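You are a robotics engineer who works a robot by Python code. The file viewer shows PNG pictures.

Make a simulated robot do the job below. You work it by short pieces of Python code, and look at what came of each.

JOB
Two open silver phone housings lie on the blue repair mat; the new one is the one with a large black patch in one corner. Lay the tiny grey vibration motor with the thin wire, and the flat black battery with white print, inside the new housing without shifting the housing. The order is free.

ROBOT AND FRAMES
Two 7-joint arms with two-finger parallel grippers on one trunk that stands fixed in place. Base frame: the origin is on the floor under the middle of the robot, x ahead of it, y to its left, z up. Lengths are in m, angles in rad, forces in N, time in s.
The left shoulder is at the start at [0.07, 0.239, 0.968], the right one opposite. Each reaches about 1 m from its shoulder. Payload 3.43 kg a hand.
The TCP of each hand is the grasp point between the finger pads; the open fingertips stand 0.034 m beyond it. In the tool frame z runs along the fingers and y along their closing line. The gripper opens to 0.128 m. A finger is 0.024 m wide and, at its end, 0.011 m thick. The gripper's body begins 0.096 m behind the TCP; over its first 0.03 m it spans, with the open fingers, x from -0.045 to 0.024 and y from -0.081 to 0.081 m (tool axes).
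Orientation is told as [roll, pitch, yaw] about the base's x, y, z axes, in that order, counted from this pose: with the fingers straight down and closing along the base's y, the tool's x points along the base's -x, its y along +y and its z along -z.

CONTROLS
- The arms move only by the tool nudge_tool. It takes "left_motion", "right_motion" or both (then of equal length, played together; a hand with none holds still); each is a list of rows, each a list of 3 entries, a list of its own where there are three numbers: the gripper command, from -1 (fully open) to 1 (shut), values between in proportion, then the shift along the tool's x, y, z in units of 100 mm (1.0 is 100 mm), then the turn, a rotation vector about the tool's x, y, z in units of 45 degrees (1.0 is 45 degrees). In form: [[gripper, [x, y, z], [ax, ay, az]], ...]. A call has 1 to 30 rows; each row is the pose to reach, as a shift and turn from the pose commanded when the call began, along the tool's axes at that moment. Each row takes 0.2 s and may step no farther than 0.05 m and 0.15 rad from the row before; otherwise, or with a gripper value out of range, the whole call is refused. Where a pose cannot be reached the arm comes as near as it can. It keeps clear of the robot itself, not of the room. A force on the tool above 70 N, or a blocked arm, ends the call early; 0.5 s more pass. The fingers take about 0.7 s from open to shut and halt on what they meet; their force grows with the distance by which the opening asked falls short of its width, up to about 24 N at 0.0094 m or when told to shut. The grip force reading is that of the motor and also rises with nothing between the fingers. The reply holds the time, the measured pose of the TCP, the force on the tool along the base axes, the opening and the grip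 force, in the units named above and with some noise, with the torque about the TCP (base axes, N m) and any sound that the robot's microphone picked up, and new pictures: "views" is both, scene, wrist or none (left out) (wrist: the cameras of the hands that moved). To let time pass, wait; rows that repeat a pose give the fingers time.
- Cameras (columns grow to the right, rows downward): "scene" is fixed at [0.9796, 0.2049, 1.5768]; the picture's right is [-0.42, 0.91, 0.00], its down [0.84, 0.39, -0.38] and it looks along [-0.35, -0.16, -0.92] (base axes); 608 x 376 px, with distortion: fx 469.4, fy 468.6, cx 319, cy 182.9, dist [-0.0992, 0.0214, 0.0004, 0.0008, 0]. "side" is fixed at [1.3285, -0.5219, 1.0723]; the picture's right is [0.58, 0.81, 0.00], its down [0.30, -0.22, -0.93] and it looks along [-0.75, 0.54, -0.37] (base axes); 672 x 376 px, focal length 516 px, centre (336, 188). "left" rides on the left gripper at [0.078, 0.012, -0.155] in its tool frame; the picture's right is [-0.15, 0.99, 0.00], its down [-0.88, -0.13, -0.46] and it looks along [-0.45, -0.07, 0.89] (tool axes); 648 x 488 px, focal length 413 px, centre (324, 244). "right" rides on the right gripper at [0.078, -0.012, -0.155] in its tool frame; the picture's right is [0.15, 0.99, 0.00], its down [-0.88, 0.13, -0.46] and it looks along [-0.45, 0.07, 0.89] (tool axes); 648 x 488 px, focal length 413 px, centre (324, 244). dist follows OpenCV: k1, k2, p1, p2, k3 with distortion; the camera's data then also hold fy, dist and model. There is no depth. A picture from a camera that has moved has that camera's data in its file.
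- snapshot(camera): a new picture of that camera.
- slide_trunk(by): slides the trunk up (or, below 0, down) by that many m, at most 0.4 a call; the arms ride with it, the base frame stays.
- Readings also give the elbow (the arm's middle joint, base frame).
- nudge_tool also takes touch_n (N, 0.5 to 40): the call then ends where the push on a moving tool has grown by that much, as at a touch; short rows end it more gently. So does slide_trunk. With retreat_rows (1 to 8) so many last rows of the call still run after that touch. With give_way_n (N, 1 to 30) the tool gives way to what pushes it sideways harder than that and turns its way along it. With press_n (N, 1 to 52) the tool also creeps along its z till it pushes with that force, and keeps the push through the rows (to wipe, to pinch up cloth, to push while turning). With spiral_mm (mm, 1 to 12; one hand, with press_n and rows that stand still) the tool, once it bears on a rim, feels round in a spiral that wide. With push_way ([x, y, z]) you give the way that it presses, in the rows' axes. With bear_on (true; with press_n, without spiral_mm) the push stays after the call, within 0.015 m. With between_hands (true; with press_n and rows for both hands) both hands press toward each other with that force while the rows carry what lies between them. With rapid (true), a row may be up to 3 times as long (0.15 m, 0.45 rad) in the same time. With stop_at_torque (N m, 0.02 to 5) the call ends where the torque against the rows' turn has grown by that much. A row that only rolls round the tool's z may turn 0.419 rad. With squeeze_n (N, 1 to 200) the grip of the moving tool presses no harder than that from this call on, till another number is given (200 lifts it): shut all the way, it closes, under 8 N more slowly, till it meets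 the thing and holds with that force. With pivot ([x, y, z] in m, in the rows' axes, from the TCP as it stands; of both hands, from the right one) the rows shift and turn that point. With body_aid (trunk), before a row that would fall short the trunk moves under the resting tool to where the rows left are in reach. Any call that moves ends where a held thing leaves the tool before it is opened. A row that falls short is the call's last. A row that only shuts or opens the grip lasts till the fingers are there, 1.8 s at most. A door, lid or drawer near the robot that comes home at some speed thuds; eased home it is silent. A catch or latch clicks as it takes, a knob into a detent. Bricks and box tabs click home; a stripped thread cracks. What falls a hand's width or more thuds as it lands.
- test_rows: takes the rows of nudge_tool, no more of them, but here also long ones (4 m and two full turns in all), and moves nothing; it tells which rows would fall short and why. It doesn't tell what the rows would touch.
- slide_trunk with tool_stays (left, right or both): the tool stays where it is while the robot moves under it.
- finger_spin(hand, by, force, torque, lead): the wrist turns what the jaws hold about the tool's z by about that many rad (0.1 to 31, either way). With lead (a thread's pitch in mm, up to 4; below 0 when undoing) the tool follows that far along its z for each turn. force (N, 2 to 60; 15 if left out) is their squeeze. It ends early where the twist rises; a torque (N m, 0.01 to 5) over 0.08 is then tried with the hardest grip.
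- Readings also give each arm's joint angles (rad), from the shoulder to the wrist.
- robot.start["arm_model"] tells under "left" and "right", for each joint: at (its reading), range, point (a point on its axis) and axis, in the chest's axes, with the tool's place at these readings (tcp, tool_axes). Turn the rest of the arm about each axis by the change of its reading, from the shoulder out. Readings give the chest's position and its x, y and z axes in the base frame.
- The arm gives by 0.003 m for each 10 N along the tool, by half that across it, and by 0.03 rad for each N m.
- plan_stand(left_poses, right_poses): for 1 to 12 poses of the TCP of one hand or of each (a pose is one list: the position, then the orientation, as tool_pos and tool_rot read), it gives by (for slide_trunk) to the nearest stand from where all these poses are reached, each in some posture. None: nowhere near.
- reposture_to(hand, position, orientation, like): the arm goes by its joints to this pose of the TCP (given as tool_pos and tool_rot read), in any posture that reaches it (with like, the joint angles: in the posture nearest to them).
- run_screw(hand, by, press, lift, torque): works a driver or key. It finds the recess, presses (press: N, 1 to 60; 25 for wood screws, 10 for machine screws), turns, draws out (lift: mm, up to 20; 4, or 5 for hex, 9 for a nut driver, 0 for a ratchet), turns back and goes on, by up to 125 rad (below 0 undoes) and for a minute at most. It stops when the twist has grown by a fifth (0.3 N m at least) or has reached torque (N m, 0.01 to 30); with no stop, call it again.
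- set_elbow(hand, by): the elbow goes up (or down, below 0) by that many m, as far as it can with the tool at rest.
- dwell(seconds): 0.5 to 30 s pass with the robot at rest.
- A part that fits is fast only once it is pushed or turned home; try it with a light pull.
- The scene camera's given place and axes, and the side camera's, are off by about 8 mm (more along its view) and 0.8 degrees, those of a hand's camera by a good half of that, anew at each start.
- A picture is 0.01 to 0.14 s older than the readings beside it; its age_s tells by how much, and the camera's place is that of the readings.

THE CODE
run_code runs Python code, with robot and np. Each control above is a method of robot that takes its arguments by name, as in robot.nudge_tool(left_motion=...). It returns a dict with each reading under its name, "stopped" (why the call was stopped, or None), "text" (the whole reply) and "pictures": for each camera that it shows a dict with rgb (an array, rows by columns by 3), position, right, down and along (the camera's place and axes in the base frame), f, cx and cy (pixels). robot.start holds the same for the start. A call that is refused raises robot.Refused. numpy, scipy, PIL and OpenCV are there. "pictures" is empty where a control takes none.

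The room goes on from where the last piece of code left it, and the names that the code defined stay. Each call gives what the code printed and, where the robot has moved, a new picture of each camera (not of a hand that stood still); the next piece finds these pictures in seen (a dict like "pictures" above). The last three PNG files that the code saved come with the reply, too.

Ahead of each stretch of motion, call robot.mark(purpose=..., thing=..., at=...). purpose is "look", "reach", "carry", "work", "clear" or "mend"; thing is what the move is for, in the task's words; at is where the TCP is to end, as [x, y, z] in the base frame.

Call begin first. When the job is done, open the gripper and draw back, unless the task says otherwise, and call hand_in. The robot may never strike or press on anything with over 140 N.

Request:
begin()

```text
The code runs in /workdir/runs/start0.
t: 0.0
left_tool_pos: [0.6308, 0.3515, 0.9413]
left_tool_rot: [0.003, 0.004, 0.0]
left_force: [0.2, 0.0, 0.4]
left_wrist_torque: [0.0, 0.0, 0.0]
left_grip_width: 0.1278
left_finger_force: 0.0
left_joint angles: [1.747, 0.819, -1.262, 1.51, 1.672, -2.012, 0.731]
left_elbow: [0.3784, 0.5288, 1.0315]
right_tool_pos: [0.6492, -0.3162, 0.9221]
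right_tool_rot: [0.0, 0.002, 0.001]
right_force: [0.0, 1.3, 0.4]
right_wrist_torque: [0.03, 0.02, 0.01]
right_grip_width: 0.1279
right_finger_force: 0.1
right_joint angles: [1.679, 0.737, -1.204, 1.484, -1.527, 2.012, -2.37]
right_elbow: [0.4053, -0.5031, 1.0152]
trunk travel left (down, up): [-0.448, 0.492]
chest position: [0.0044, 0.0001, 0.9672]
chest axes: [[1.0, -0.0002, -0.0045], [0.0002, 1.0, -0.0001], [0.0045, 0.0001, 1.0]]
at 0 s; pictures: scene, right, left, side
```

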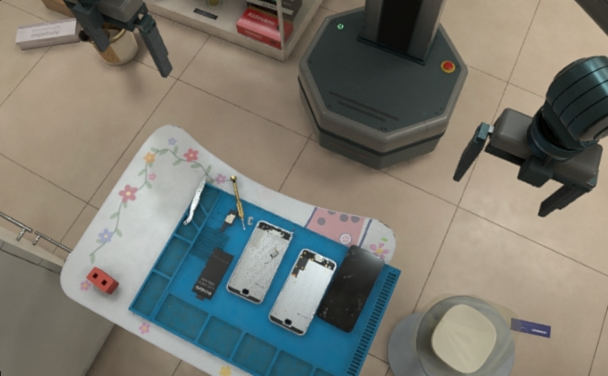

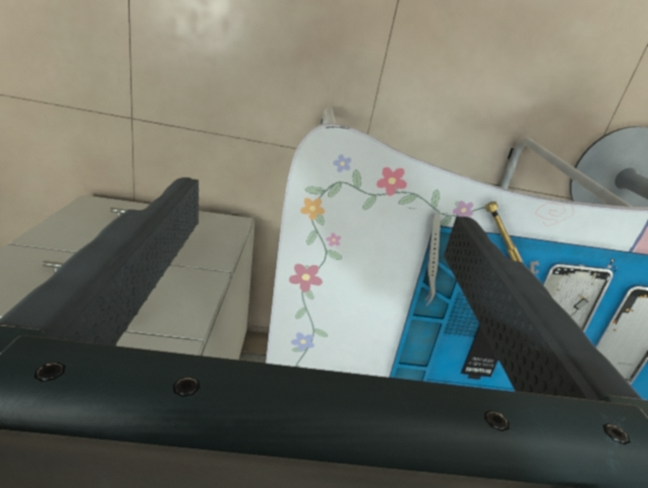

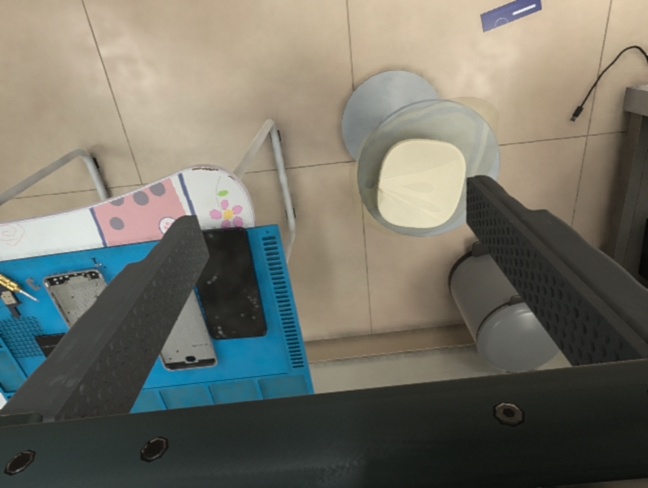

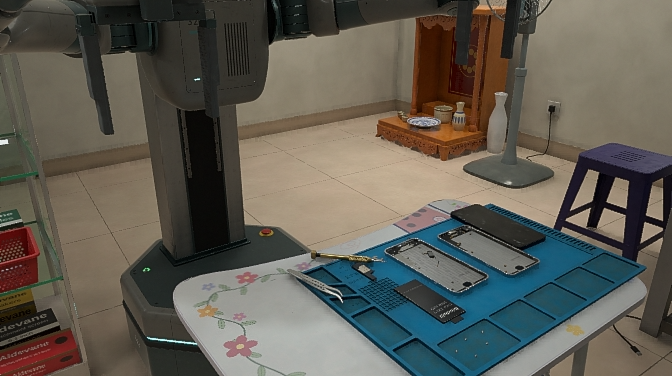

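```python
from PIL import Image
import cv2
S=robot.start
print(S.keys())
for k,p in S['pictures'].items():
    print(k,{a:(b if a!='rgb' else b.shape) for a,b in p.items()})
def crop(p,box,s,name):
    im=Image.fromarray(p['rgb'] if isinstance(p,dict) else p).crop(box)
    im=im.resize((im.width*s,im.height*s),Image.BICUBIC); im.save(name)
crop(S['pictures']['scene'],(170,160,400,350),5,'a.png')
crop(S['pictures']['side'],(280,190,560,340),4,'b.png')
crop(S['pictures']['left'],(0,220,280,400),4,'c.png')
print(S['arm_model'])
```

```text
dict_keys(['stopped', 'text', 't', 'left_tool_pos', 'left_tool_rot', 'left_force', 'left_wrist_torque', 'left_grip_width', 'left_finger_force', 'left_joint angles', 'left_elbow', 'right_tool_pos', 'right_tool_rot', 'right_force', 'right_wrist_torque', 'right_grip_width', 'right_finger_force', 'right_joint angles', 'right_elbow', 'trunk travel left (down, up)', 'chest position', 'chest axes', 'pictures', 'arm_model'])
scene {'position': array([0.9796, 0.2049, 1.5768]), 'right': array([-0.4194,  0.9078,  0.    ]), 'down': array([ 0.8389,  0.3876, -0.3821]), 'along': array([-0.3468, -0.1602, -0.9241]), 'f': 469.4, 'cx': 319.0, 'cy': 182.9, 'fy': 468.6, 'dist': array([-0.0992,  0.0214,  0.0004,  0.0008,  0.    ]), 'model': 'radial', 'age_s': 0.031, 'rgb': (376, 608, 3)}
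right {'position': array([ 0.5713, -0.3283,  1.0779]), 'right': array([-1.447e-01,  9.895e-01, -1.000e-04]), 'down': array([0.8812, 0.1289, 0.4547]), 'along': array([ 0.4499,  0.0658, -0.8906]), 'f': 413.3, 'cx': 324.0, 'cy': 244.0, 'age_s': 0.042, 'rgb': (488, 648, 3)}
left {'position': array([0.5551, 0.3638, 1.0955]), 'right': array([ 1.461e-01,  9.893e-01, -5.000e-04]), 'down': array([ 0.881 , -0.1298,  0.455 ]), 'along': array([ 0.45  , -0.0669, -0.8905]), 'f': 413.3, 'cx': 324.0, 'cy': 244.0, 'age_s': 0.038, 'rgb': (488, 648, 3)}
side {'position': array([ 1.3285, -0.5219,  1.0723]), 'right': array([0.5827, 0.8127, 0.    ]), 'down': array([ 0.3045, -0.2183, -0.9272]), 'along': array([-0.7535,  0.5402, -0.3746]), 'f': 516.5, 'cx': 336.0, 'cy': 188.0, 'age_s': 0.018, 'rgb': (376, 672, 3)}
{'left': {'at': [1.74725, 0.81769, -1.26135, 1.50936, 1.67168, -2.01184, 0.73217], 'range': [[-1.15192, 2.96706], [-0.40143, 2.56563], [-2.56563, 2.56563], [0.03491, 2.51327], [-2.86234, 2.86234], [-2.00713, 2.00713], [-3.00197, 3.00197]], 'point': [[0.0657, 0.1632, 0.0007], [0.0657, 0.2393, 0.0007], [0.1521, 0.3331, 0.0165], [0.3744, 0.5306, 0.0673], [0.4671, 0.4905, 0.1169], [0.6202, 0.3519, 0.2156], [0.6206, 0.352, 0.1606]], 'axis': [[0.0, -1.0, -0.0001], [-0.1799, -0.0001, 0.9837], [-0.6727, -0.7296, -0.1231], [0.3899, -0.2081, -0.897], [-0.669, 0.6054, -0.4312], [-0.6688, -0.7434, -0.006], [-0.0075, -0.0012, 1.0]], 'slides': [False, False, False, False, False, False, False], 'tcp': [0.622, 0.3522, -0.0204], 'tool_axes': [[-1.0, 0.0006, -0.0075], [0.0006, 1.0, 0.0012], [0.0075, 0.0012, -1.0]]}, 'right': {'at': [1.67831, 0.7367, -1.20393, 1.4844, -1.52646, 2.01202, -2.36981], 'range': [[-1.15192, 2.96706], [-0.40143, 2.56563], [-2.56563, 2.56563], [0.03491, 2.51327], [-2.86234, 2.86234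], [-2.00713, 2.00713], [-3.00197, 3.00197]], 'point': [[0.0657, -0.1634, 0.0006], [0.0657, -0.2396, 0.0006], [0.1603, -0.3259, 0.0112], [0.4, -0.5048, 0.0499], [0.4917, -0.4607, 0.098], [0.6393, -0.3163, 0.1969], [0.6397, -0.3163, 0.1419]], 'axis': [[0.0, -1.0, -0.0001], [0.1117, 0.0001, -0.9937], [0.736, -0.6719, 0.0826], [-0.3437, -0.2658, 0.9007], [0.6446, 0.6307, 0.4321], [-0.6974, 0.7166, -0.0056], [0.008, 0.0, -1.0]], 'slides': [False, False, False, False, False, False, False], 'tcp': [0.6412, -0.3164, -0.0391], 'tool_axes': [[-1.0, 0.0, -0.008], [0.0, 1.0, 0.0], [0.008, 0.0, -1.0]]}}
at 0 s; pictures: a.png, b.png, c.png
```

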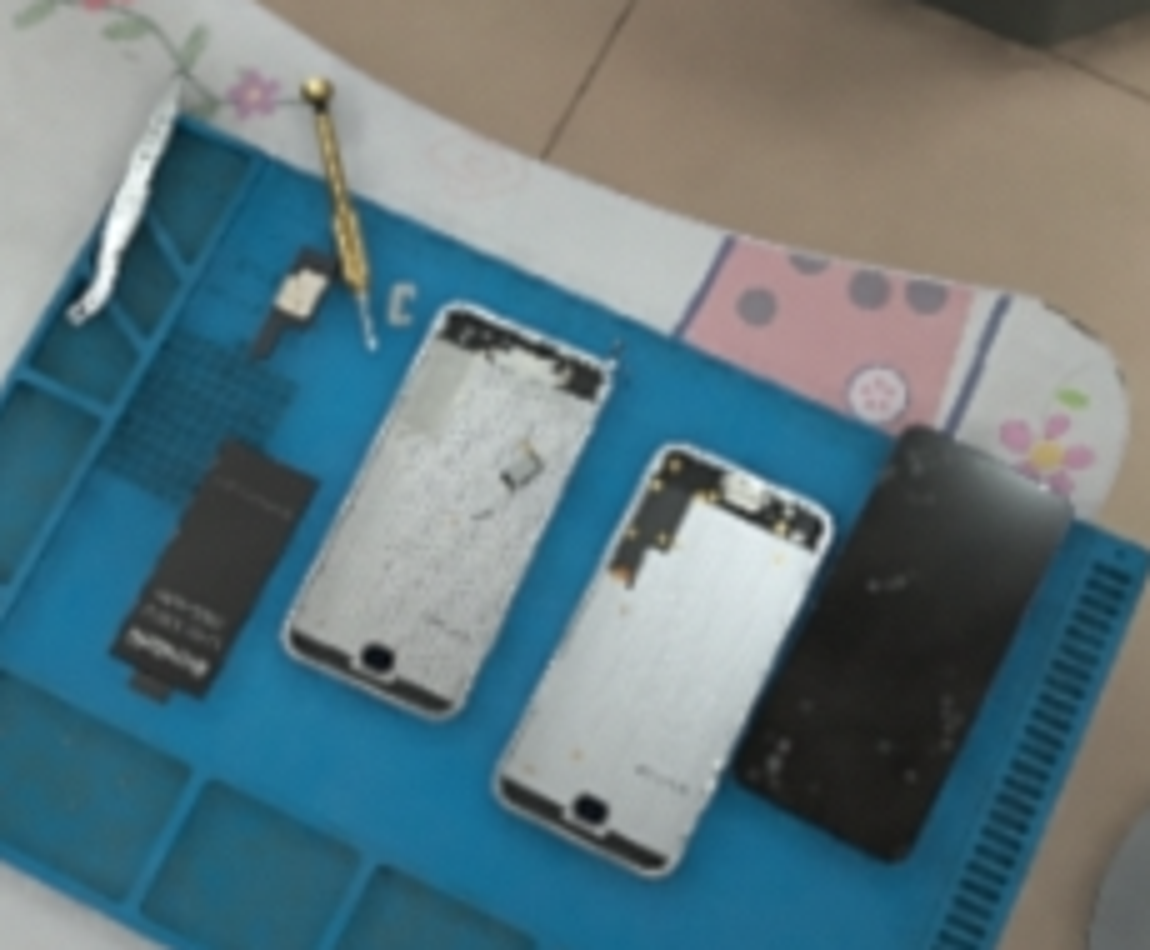

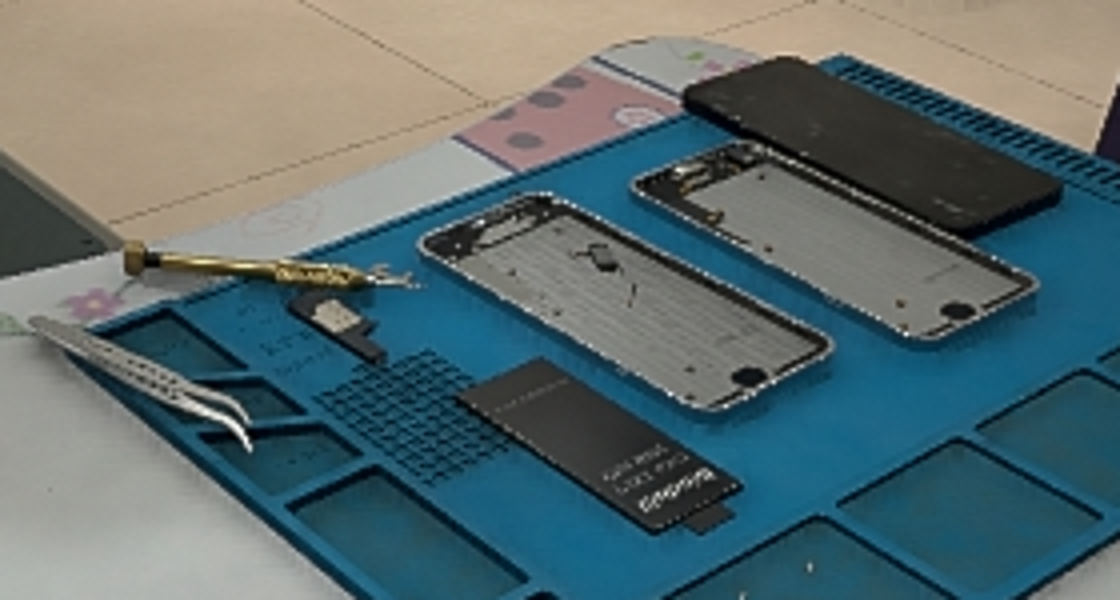

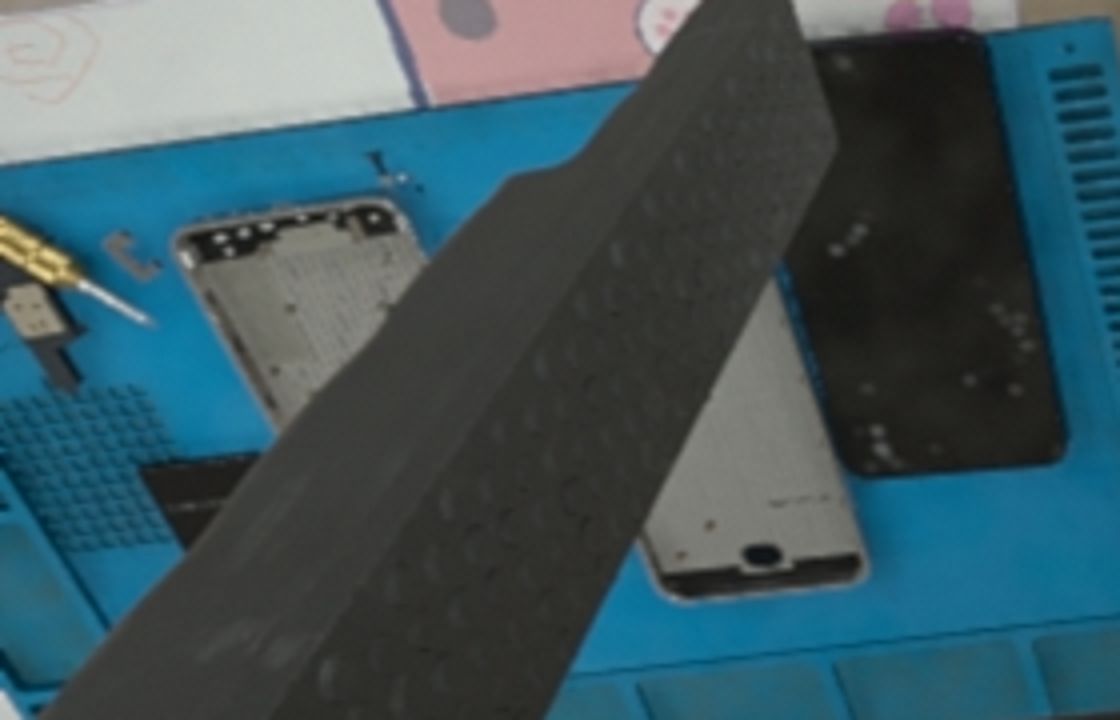

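```python
def snap(cam,n=6):
    ims=[]
    for i in range(n):
        r=robot.snapshot(camera=cam); p=r['pictures'][cam]; ims.append(p['rgb'].astype(float))
    p=dict(p); p['rgb']=np.clip(np.mean(ims,0)+.5,0,255).astype(np.uint8); return p
P0={c:snap(c) for c in ['scene','side','left','right']}
crop(P0['scene'],(240,215,310,285),14,'a.png')
crop(P0['side'],(380,225,500,330),9,'b.png')
crop(P0['right'],(440,230,648,400),5,'c.png')
for c in P0: print(c,P0[c]['position'],P0[c]['along'])
```

```text
scene [0.9796 0.2049 1.5768] [-0.3468 -0.1602 -0.9241]
side [ 1.3285 -0.5219  1.0723] [-0.7535  0.5402 -0.3746]
left [0.5551 0.3638 1.0955] [ 0.45   -0.0669 -0.8905]
right [ 0.5713 -0.3283  1.0779] [ 0.4499  0.0658 -0.8906]
at 0 s; pictures: a.png, b.png, c.png
```

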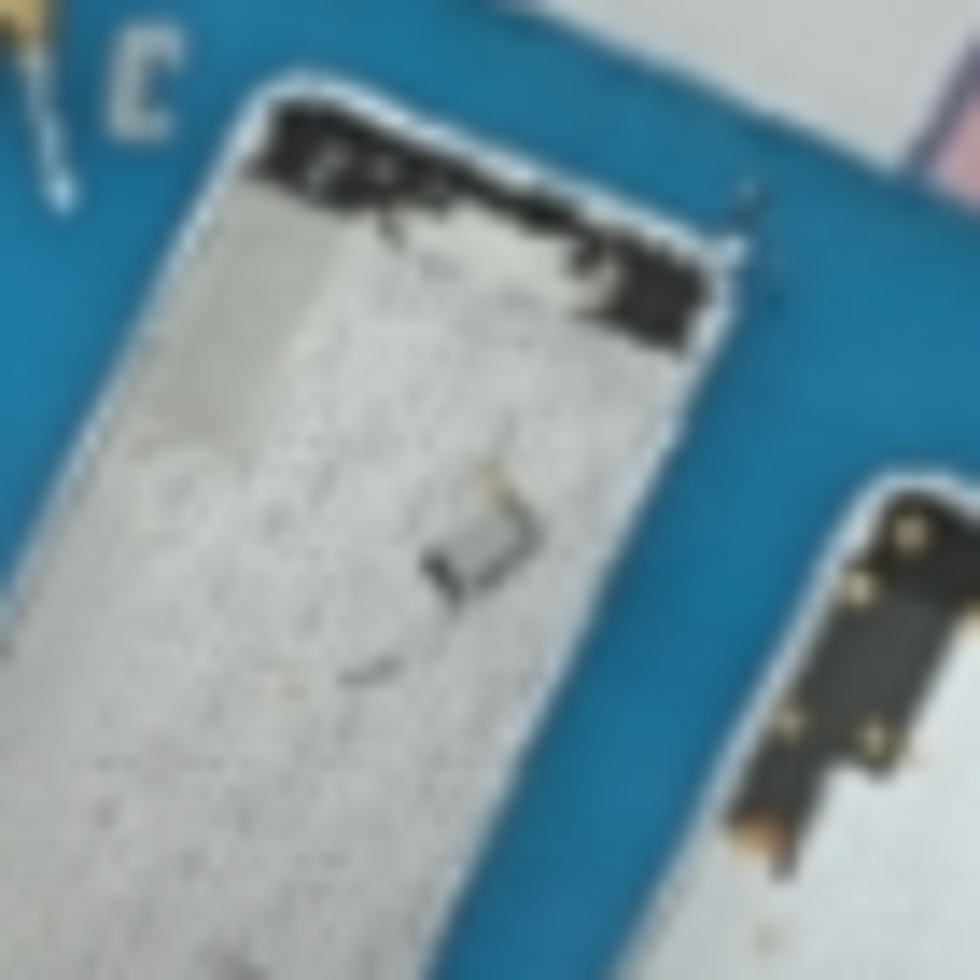

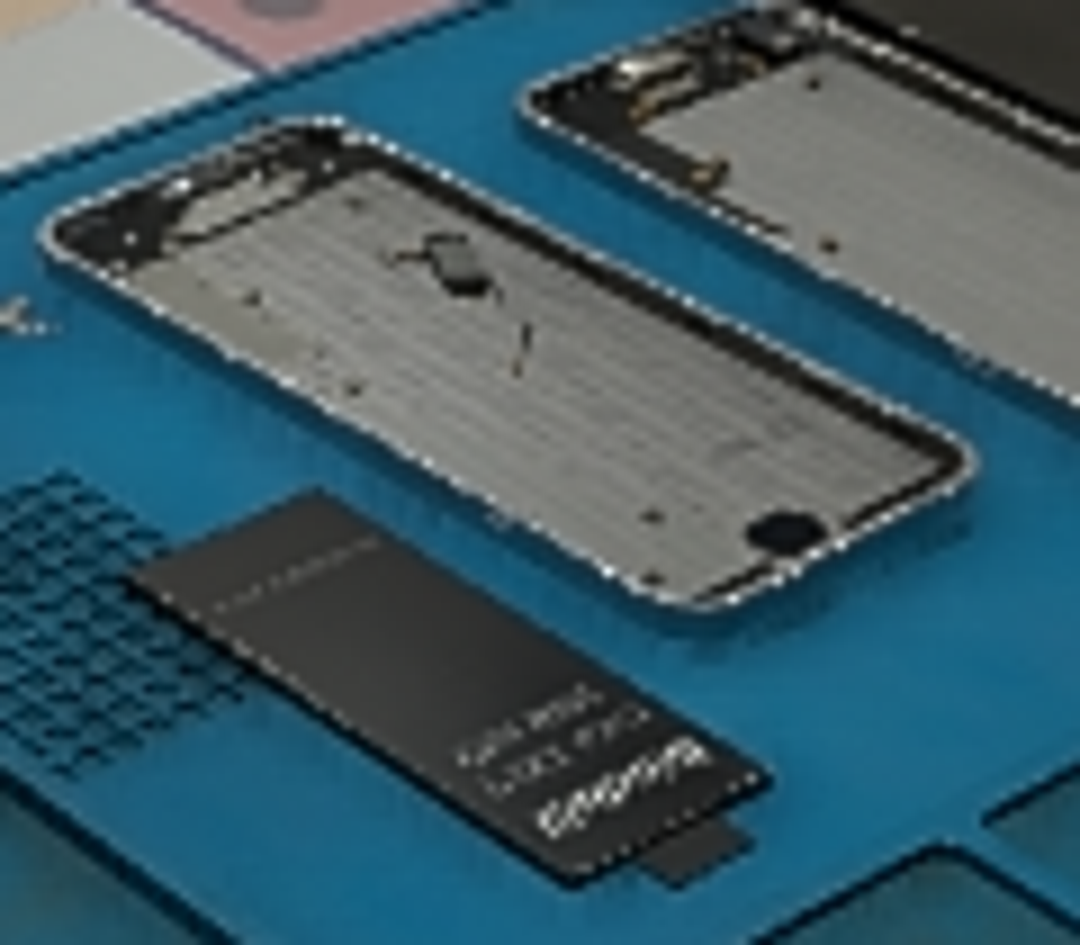

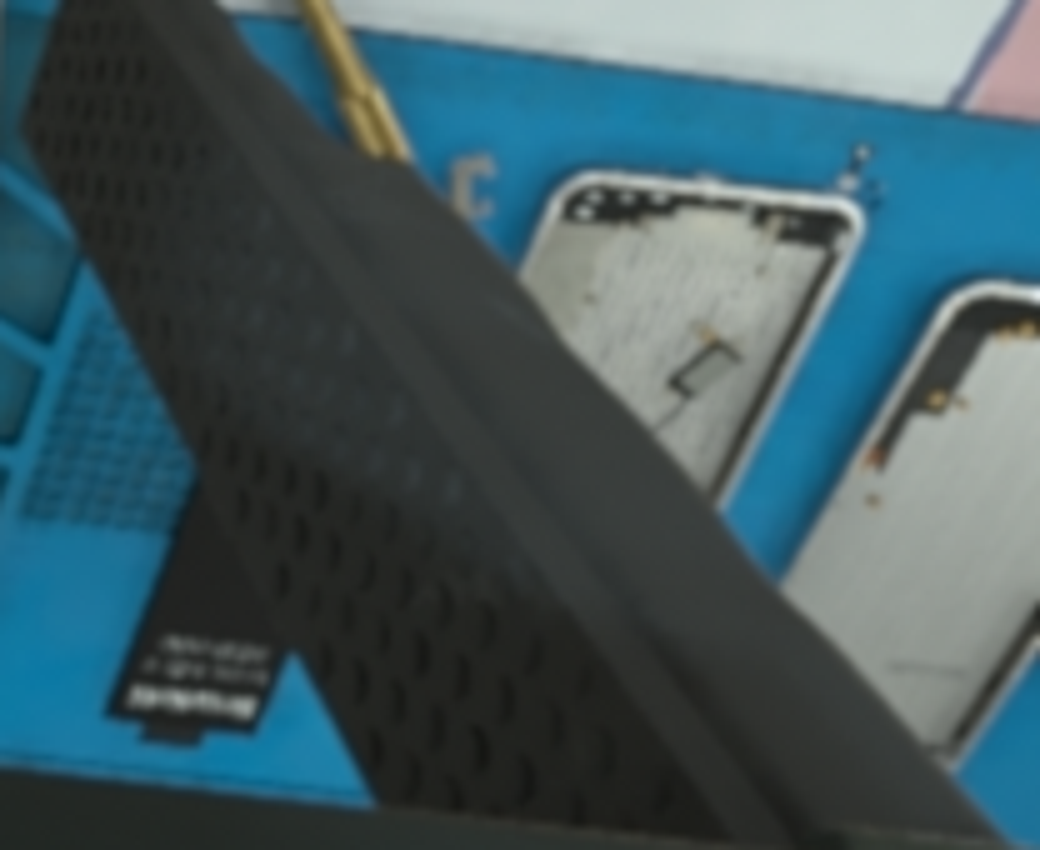

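```python
from scipy.spatial.transform import Rotation as Rot
from scipy.optimize import least_squares
def ray(p,uv):
    u,v=uv
    if 'dist' in p and p['dist'] is not None:
        K=np.array([[p['f'],0,p['cx']],[0,p.get('fy',p['f']),p['cy']],[0,0,1]])
        x,y=cv2.undistortPoints(np.array([[[u,v]]],float),K,np.array(p['dist']))[0,0]
    else:
        x,y=(u-p['cx'])/p['f'],(v-p['cy'])/p['f']
    d=x*np.array(p['right'])+y*np.array(p['down'])+np.array(p['along'])
    return np.array(p['position']),d/np.linalg.norm(d)
def proj(p,X):
    d=np.array(X)-p['position']; z=d@p['along']; x=d@p['right']/z; y=d@p['down']/z
    if 'dist' in p:
        k1,k2,p1,p2,k3=p['dist']; r2=x*x+y*y; k=1+k1*r2+k2*r2*r2+k3*r2**3
        x,y=x*k+2*p1*x*y+p2*(r2+2*x*x), y*k+p1*(r2+2*y*y)+2*p2*x*y
    return np.array([p['f']*x+p['cx'],p.get('fy',p['f'])*y+p['cy']])
def onz(p,uv,z):
    o,d=ray(p,uv); return o+d*(z-o[2])/d[2]
def tri(obs):
    A=np.zeros((3,3));b=np.zeros(3)
    for p,uv in obs:
        o,d=ray(p,uv); M=np.eye(3)-np.outer(d,d); A+=M;b+=M@o
    X=np.linalg.solve(A,b)
    return X,[np.round(proj(p,X)-uv,1).tolist() for p,uv in obs]
np.set_printoptions(precision=4,suppress=True)
F={
'motor':dict(scene=(274.3,253.9),side=(430.8,254.1),right=(582.4,303.4)),
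'oldspot':dict(scene=(245.6,291.6),side=(467.2,284.4)),
'newspot':dict(scene=(288,321.6),side=(519.5,267.75),left=(190.5,358.3)),
'sdtip':dict(scene=(244.6,229.2),left=(38.75,301.25),side=(385,261.7)),
'batFR':dict(scene=(170+110/5,160+652/5),side=(380+572/9,225+878/9),right=(440+108/5,230+715/5)),
'batFL':dict(scene=(170+203/5,160+698/5),side=(380+772/9,225+778/9),right=(440+255/5,230+733/5)),
'batNR':dict(scene=(170+229/5,160+438/5),side=(380+128/9,225+575/9),left=(138/4,220+466/4)),
'batNL':dict(scene=(170+320/5,160+484/5),side=(380+316/9,225+487/9)),
'button':dict(scene=(170+877/5,160+396/5),side=(280+637/4,190+118/4)),
'flower1':dict(scene=(128,193),side=(241,346),right=(306,277.5)),
'flower2':dict(scene=(191,155),side=(247,277.5),right=(392,180.5)),
'flower3':dict(scene=(170+1047/5,160+455/5),left=(227.5,214)),
}
for k,o in F.items():
    print(k,*tri([(P0[c],uv) for c,uv in o.items()]))
```

```text
motor [0.8166 0.0301 0.6594] [[-0.6, 2.2], [-2.2, -0.5], [2.0, -0.6]]
oldspot [0.9065 0.014  0.6556] [[0.2, 2.3], [-2.9, -1.1]]
newspot [0.9241 0.117  0.6563] [[1.3, 3.7], [-1.7, -0.9], [-3.4, -1.0]]
sdtip [ 0.7975 -0.0446  0.6615] [[0.4, 3.0], [-6.0, -2.6], [0.9, -0.5]]
batFR [ 0.9508 -0.083   0.6568] [[-0.4, 2.7], [-3.4, -1.5], [0.6, -0.6]]
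batFL [ 0.9511 -0.041   0.6569] [[-0.5, 2.9], [-3.6, -1.4], [0.8, -0.6]]
batNR [ 0.8556 -0.0801  0.6563] [[0.7, 3.3], [-0.8, -0.9], [-4.1, -1.5]]
batNL [ 0.8541 -0.0397  0.6572] [[0.2, 1.7], [-2.1, -0.9]]
button [0.7253 0.1469 0.6538] [[0.2, 1.2], [-1.3, -0.5]]
flower1 [ 0.8316 -0.3141  0.6526] [[0.1, 2.9], [-1.7, -3.6], [-1.6, -2.0]]
flower2 [ 0.6964 -0.237   0.6541] [[-0.6, 2.3], [-0.8, -2.1], [-0.1, -2.9]]
flower3 [0.7203 0.2221 0.6567] [[1.6, 2.0], [-4.4, -1.1]]
at 0 s; pictures: none, as the robot has not moved
```

```python
from PIL import ImageDraw
def projN(p,X):
    d=X-p['position']; z=d@p['along']; x=d@p['right']/z; y=d@p['down']/z
    if 'dist' in p:
        k1,k2,p1,p2,k3=p['dist']; r2=x*x+y*y; k=1+k1*r2+k2*r2*r2+k3*r2**3
        x,y=x*k+2*p1*x*y+p2*(r2+2*x*x), y*k+p1*(r2+2*y*y)+2*p2*x*y
    return p['f']*x+p['cx'],p.get('fy',p['f'])*y+p['cy']
def ortho(p,z,xr,yr,res,name,grid=0.01,marks=()):
    xs=np.arange(xr[0],xr[1],res); ys=np.arange(yr[0],yr[1],res)
    Y,X=np.meshgrid(ys,xs); W=np.stack([X,Y,np.full_like(X,z)],-1)
    u,v=projN(p,W)
    im=cv2.remap(p['rgb'],(u-.5).astype(np.float32),(v-.5).astype(np.float32),cv2.INTER_CUBIC)
    im=Image.fromarray(im); d=ImageDraw.Draw(im,'RGBA')
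    for x in np.arange(np.ceil(xr[0]/grid-1e-9)*grid,xr[1],grid):
        r=(x-xr[0])/res; d.line([(0,r),(im.width,r)],fill=(255,255,0,50)); d.text((2,r),'%.3f'%x,fill=(255,255,0,255))
    for y in np.arange(np.ceil(yr[0]/grid-1e-9)*grid,yr[1],grid):
        c=(y-yr[0])/res; d.line([(c,0),(c,im.height)],fill=(255,255,0,50)); d.text((c+2,12),'%.3f'%y,fill=(255,255,0,255))
    for m in marks:
        pts=[((q[1]-yr[0])/res,(q[0]-xr[0])/res) for q in m]
        d.line(pts+[pts[0]],fill=(255,0,0,255))
    im.save(name)
ortho(P0['scene'],0.657,(0.75,0.98),(-0.11,0.19),0.00025,'a.png')
ortho(P0['side'],0.66,(0.75,0.98),(-0.11,0.19),0.00025,'b.png')
R0=np.diag([-1.,1,-1])
def Rof(rpy): return Rot.from_euler('xyz',rpy).as_matrix()@R0
def rpyof(R): return Rot.from_matrix(R@R0.T).as_euler('xyz')
for nm,tip in dict(bat=(0.903,-0.061,0.656),batplace=(0.88,0.117,0.658),motor=(0.817,0.03,0.657),mplace=(0.82,0.12,0.658)).items():
  for hand in ['left','right']:
    out=[]
    for deg in [0,5,10,15,20,25,30,35]:
        rpy=[0,-np.radians(deg),0]; tcp=np.array(tip)-0.034*Rof(rpy)[:,2]
        r=robot.plan_stand(**{hand+'_poses':[list(tcp)+rpy]})
        out.append((deg,r.get('by')))
    print(nm,hand,out)
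print(r['text'])
```

```text
bat left [(0, None), (5, None), (10, None), (15, None), (20, None), (25, None), (30, None), (35, None)]
bat right [(0, None), (5, None), (10, None), (15, None), (20, None), (25, None), (30, 0.0), (35, 0.0)]
batplace left [(0, None), (5, None), (10, None), (15, None), (20, -0.1), (25, 0.0), (30, 0.0), (35, 0.0)]
batplace right [(0, None), (5, None), (10, None), (15, None), (20, None), (25, None), (30, None), (35, None)]
motor left [(0, None), (5, None), (10, None), (15, 0.0), (20, 0.0), (25, 0.0), (30, 0.0), (35, 0.0)]
motor right [(0, None), (5, None), (10, None), (15, None), (20, 0.0), (25, 0.0), (30, 0.0), (35, 0.0)]
mplace left [(0, None), (5, None), (10, 0.0), (15, 0.0), (20, 0.0), (25, 0.0), (30, 0.0), (35, 0.0)]
mplace right [(0, None), (5, None), (10, None), (15, None), (20, None), (25, None), (30, 0.0), (35, 0.0)]
by: 0.0
at 0 s; pictures: scene, side, a.png, b.png
```

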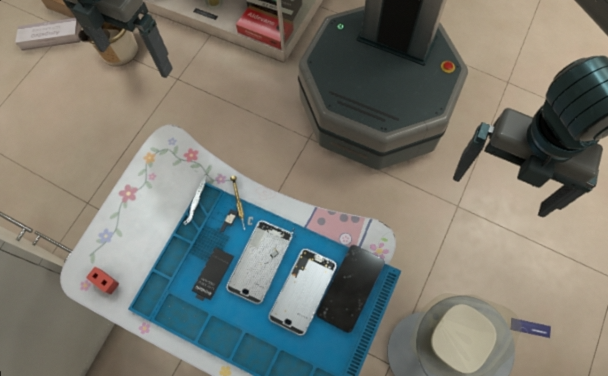

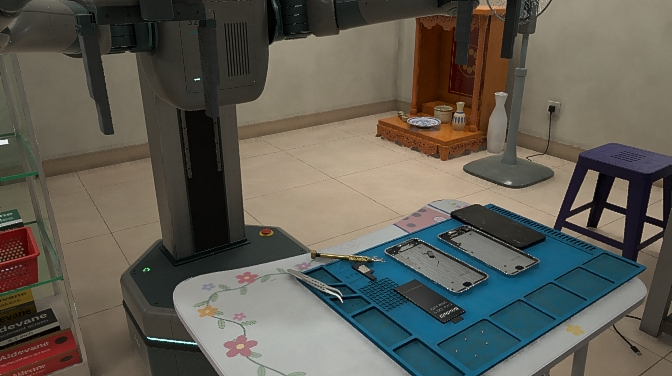

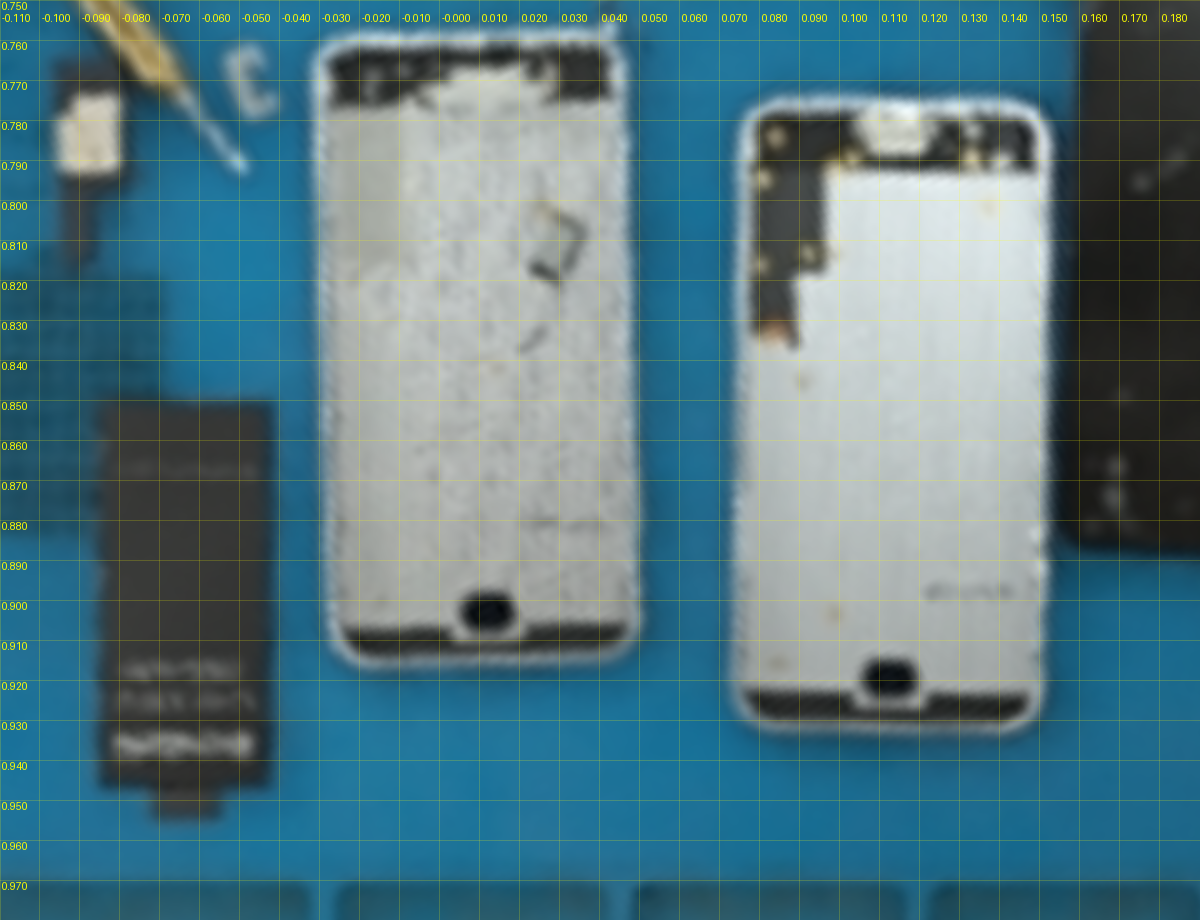

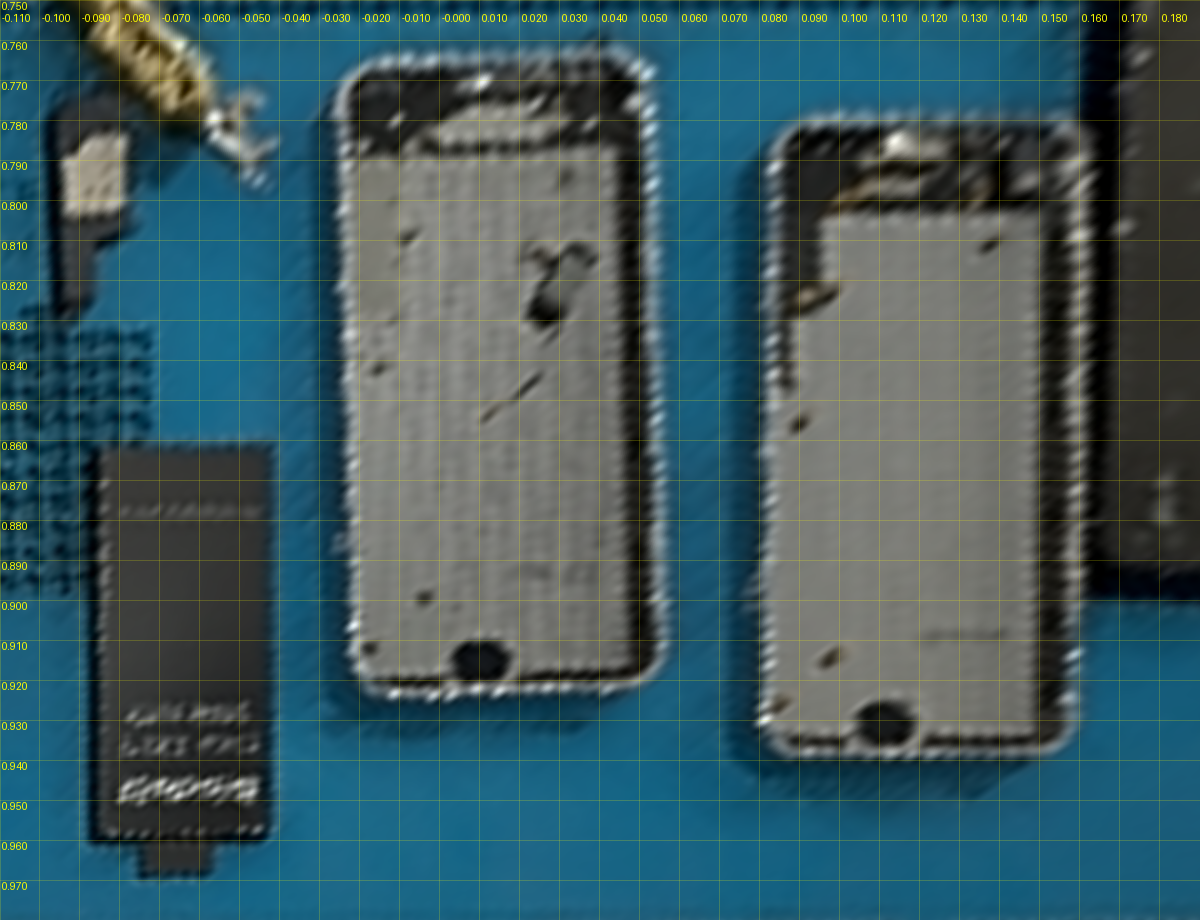

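```python
crop(P0['side'],(50,0,250,150),5,'a.png')
a=Image.fromarray(P0['left']['rgb']).crop((130,195,230,295)).resize((600,600),Image.BICUBIC)
b=Image.fromarray(P0['left']['rgb']).crop((450,160,550,260)).resize((600,600),Image.BICUBIC)
c=Image.fromarray(P0['right']['rgb']).crop((120,160,220,260)).resize((600,600),Image.BICUBIC)
d=Image.fromarray(P0['right']['rgb']).crop((430,195,530,295)).resize((600,600),Image.BICUBIC)
im=Image.new('RGB',(1200,1200)); im.paste(a,(0,0)); im.paste(b,(600,0)); im.paste(c,(0,600)); im.paste(d,(600,600))
dr=ImageDraw.Draw(im)
for hand,offs in dict(left=[((130,195),(0,0)),((450,160),(600,0))],right=[((120,160),(0,600)),((430,195),(600,600))]).items():
    T=np.array(S[hand+'_tool_pos']);R=Rof(S[hand+'_tool_rot'])
    for s,(o,q) in zip([-1,1],offs):
        for x in [-.012,.012]:
            for y in [.064,.075]:
                uv=proj(S['pictures'][hand],T+R@np.array([x,s*y,.034])); print(hand,x,s*y,uv)
                w=(uv-o)*6+q; dr.ellipse([w[0]-3,w[1]-3,w[0]+3,w[1]+3],fill='red')
im.save('b.png')
crop(P0['scene'],(440,90,608,230),6,'c.png')
AM=S['arm_model']
def fk(hand,q):
    m=AM[hand]; R=np.eye(3); t=np.zeros(3); pts=[]
    for i in range(7):
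        p=np.array(m['point'][i]); a=np.array(m['axis'][i]); a=a/np.linalg.norm(a)
        pts.append(R@p+t)
        Ri=Rot.from_rotvec(a*(q[i]-m['at'][i])).as_matrix()
        t=R@(p-Ri@p)+t; R=R@Ri
    return R@np.array(m['tcp'])+t, R@np.array(m['tool_axes']).T, pts
for q4 in [0.035,0.1,0.2,0.3,0.4,0.5,0.6,0.7,0.8,1.0]:
    q=list(AM['left']['at']); q[3]=q4; t,R,pts=fk('left',q); print(q4,np.linalg.norm(pts[5]-pts[1]),np.linalg.norm(t-pts[5]))
```

```text
left -0.012 -0.064 [202.3397 246.5182]
left -0.012 -0.075 [181.6681 249.2494]
left 0.012 -0.064 [188.5699 203.3585]
left 0.012 -0.075 [166.8375 206.4   ]
left -0.012 0.064 [454.3175 213.227 ]
left -0.012 0.075 [477.0052 210.2295]
left 0.012 0.064 [454.1584 166.1886]
left 0.012 0.075 [478.1333 162.8333]
right -0.012 -0.064 [194.9843 216.3547]
right -0.012 -0.075 [172.6246 213.424 ]
right 0.012 -0.064 [195.1211 170.0911]
right 0.012 -0.075 [171.5157 166.826 ]
right -0.012 0.064 [444.1484 249.0136]
right -0.012 0.075 [464.657  251.7017]
right 0.012 0.064 [457.5472 206.3895]
right 0.012 0.075 [479.0969 209.3703]
0.035 0.7659918805406907 0.23600705497929503
0.1 0.7672846034823882 0.23600705497929514
0.2 0.7677133287294458 0.2360070549792951
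0.3 0.7662504428429988 0.23600705497929503
0.4 0.7628997590322703 0.2360070549792951
0.5 0.7576700158624827 0.23600705497929508
0.6 0.7505748654341907 0.23600705497929506
0.7 0.7416328555835411 0.23600705497929506
0.8 0.7308674070714762 0.23600705497929506
1.0 0.7039840818934873 0.2360070549792951
at 0 s; pictures: a.png, b.png, c.png
```

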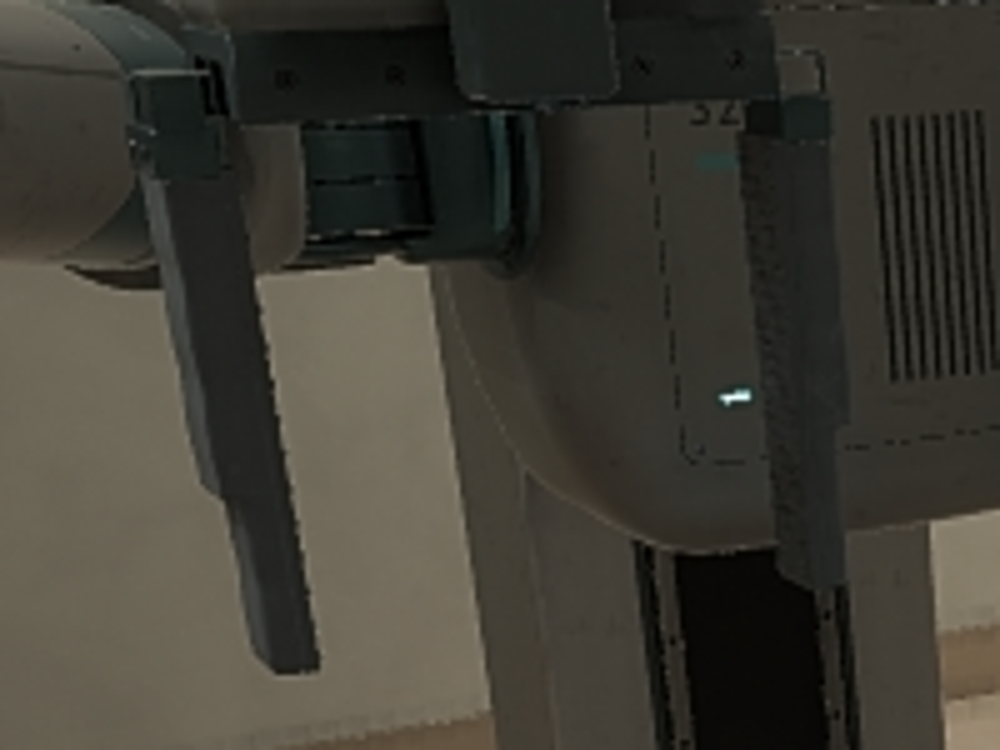

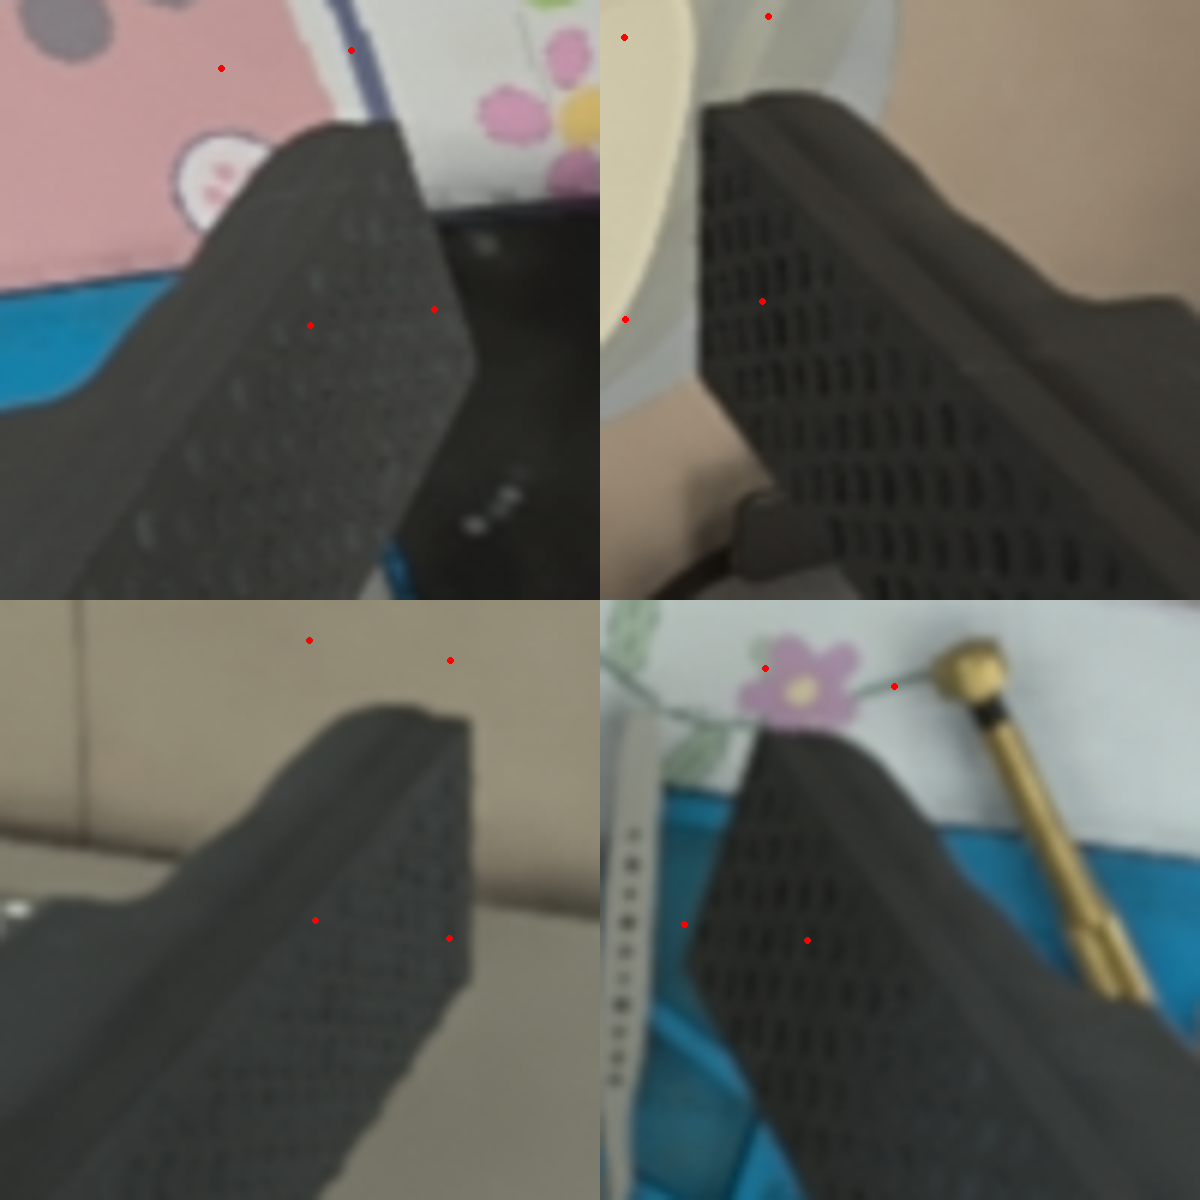

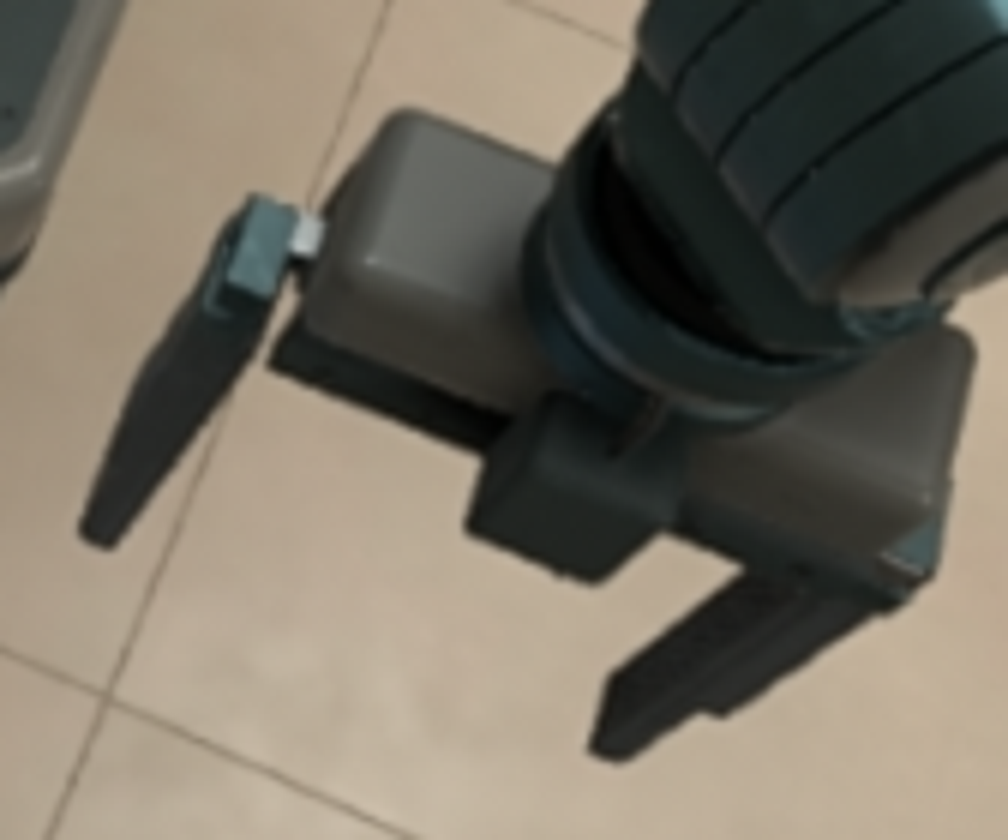

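```python
from scipy.spatial.transform import Slerp
def Rly(lean,yaw,roll=0): return Rof([np.radians(roll),-np.radians(lean),np.radians(yaw)])
CORN=np.array([0.012,0,0.034])   # low corner of the leaning fingertips, tool frame
def tcp_of(corner,R): return np.array(corner)-R@CORN
def gcmd(w): return float(np.clip(1-2*w/0.128,-1,1))
def row(cur,tgt,g):
    p0,Rc=cur;p1,R1=tgt
    return [float(g),(Rc.T@(p1-p0)/0.1).tolist(),(Rot.from_matrix(Rc.T@R1).as_rotvec()/(np.pi/4)).tolist()]
CUR={h:(np.array(S[h+'_tool_pos']),Rof(S[h+'_tool_rot'])) for h in ['left','right']}
def test(hand,poses):
    r=robot.test_rows(**{hand+'_motion':[row(CUR[hand],p,0) for p in poses]}); return r['text']
def PZ(c,lean,yaw,roll=0):
    R=Rly(lean,yaw,roll); return (tcp_of(c,R),R)
for lean in [5,8,10,12,15,20]:
    ps=[PZ((0.812,0.032,0.70),lean,-27),PZ((0.812,0.032,0.657),lean,-27),PZ((0.812,0.032,0.685),lean,-27),PZ((0.816,0.138,0.685),lean,-85),PZ((0.816,0.138,0.657),lean,-85)]
    print(lean,test('left',ps))
for lean in [22,25,28,30,33,36,40]:
  for gx in [0.88,0.895]:
    ps=[PZ((gx,-0.061,0.70),lean,0),PZ((gx,-0.061,0.655),lean,0),PZ((gx,-0.061,0.69),lean,0),PZ((gx-0.03,0.116,0.69),lean,0),PZ((gx-0.03,0.116,0.657),lean,0)]
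    print(lean,gx,'R',test('right',ps))
    print(lean,gx,'L',test('left',ps))
```

```text
5 every row is in reach
8 every row is in reach
10 every row is in reach
12 every row is in reach
15 every row is in reach
20 every row is in reach
22 0.88 R right hand would fall short: row 4, 5 (row 4: joint 2 at its end (1 is at the shoulder); short by 0.023 m and 0.0 rad; no clear posture reaches the last pose from here; it does with the tool turned by [0.349, -0.367, 0.14] rad about the base axes; with body_aid the robot looks for a place from which the rows are in reach)
22 0.88 L left hand would fall short: row 1, 2, 3 (row 1: the arm is stretched; short by 0.017 m and 0.017 rad; another posture of the arm reaches the last pose; with body_aid the robot looks for a place from which the rows are in reach)
22 0.895 R right hand would fall short: row 4, 5 (row 4: the arm is stretched; short by 0.079 m and 0.0 rad; no clear posture reaches the last pose from here; it does with the tool turned by [0.349, -0.367, 0.14] rad about the base axes; with body_aid the robot looks for a place from which the rows are in reach)
22 0.895 L left hand would fall short: row 1, 2, 3 (row 1: the arm is stretched; short by 0.038 m and 0.017 rad; another posture of the arm reaches the last pose; with body_aid the robot looks for a place from which the rows are in reach)
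25 0.88 R every row is in reach
25 0.88 L every row is in reach
25 0.895 R right hand would fall short: row 4, 5 (row 4: the arm is stretched; short by 0.029 m and 0.0 rad; no clear posture reaches the last pose from here; it does with the tool turned by [0.332, -0.367, 0.157] rad about the base axes; with body_aid the robot looks for a place from which the rows are in reach)
25 0.895 L left hand would fall short: row 1, 2, 3 (row 1: the arm is stretched; short by 0.02 m and 0.017 rad; another posture of the arm reaches the last pose; with body_aid the robot looks for a place from which the rows are in reach)
28 0.88 R every row is in reach
28 0.88 L every row is in reach
28 0.895 R every row is in reach
28 0.895 L left hand would fall short: row 2 (row 2: the arm is stretched; short by 0.022 m and 0.0 rad; another posture of the arm reaches the last pose; with body_aid the robot looks for a place from which the rows are in reach)
30 0.88 R every row is in reach
30 0.88 L every row is in reach
30 0.895 R every row is in reach
30 0.895 L every row is in reach
33 0.88 R every row is in reach
33 0.88 L every row is in reach
33 0.895 R every row is in reach
33 0.895 L every row is in reach
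36 0.88 R every row is in reach
36 0.88 L every row is in reach
36 0.895 R every row is in reach
36 0.895 L every row is in reach
40 0.88 R every row is in reach
40 0.88 L every row is in reach
40 0.895 R every row is in reach
40 0.895 L every row is in reach
at 0 s; pictures: scene, side
```

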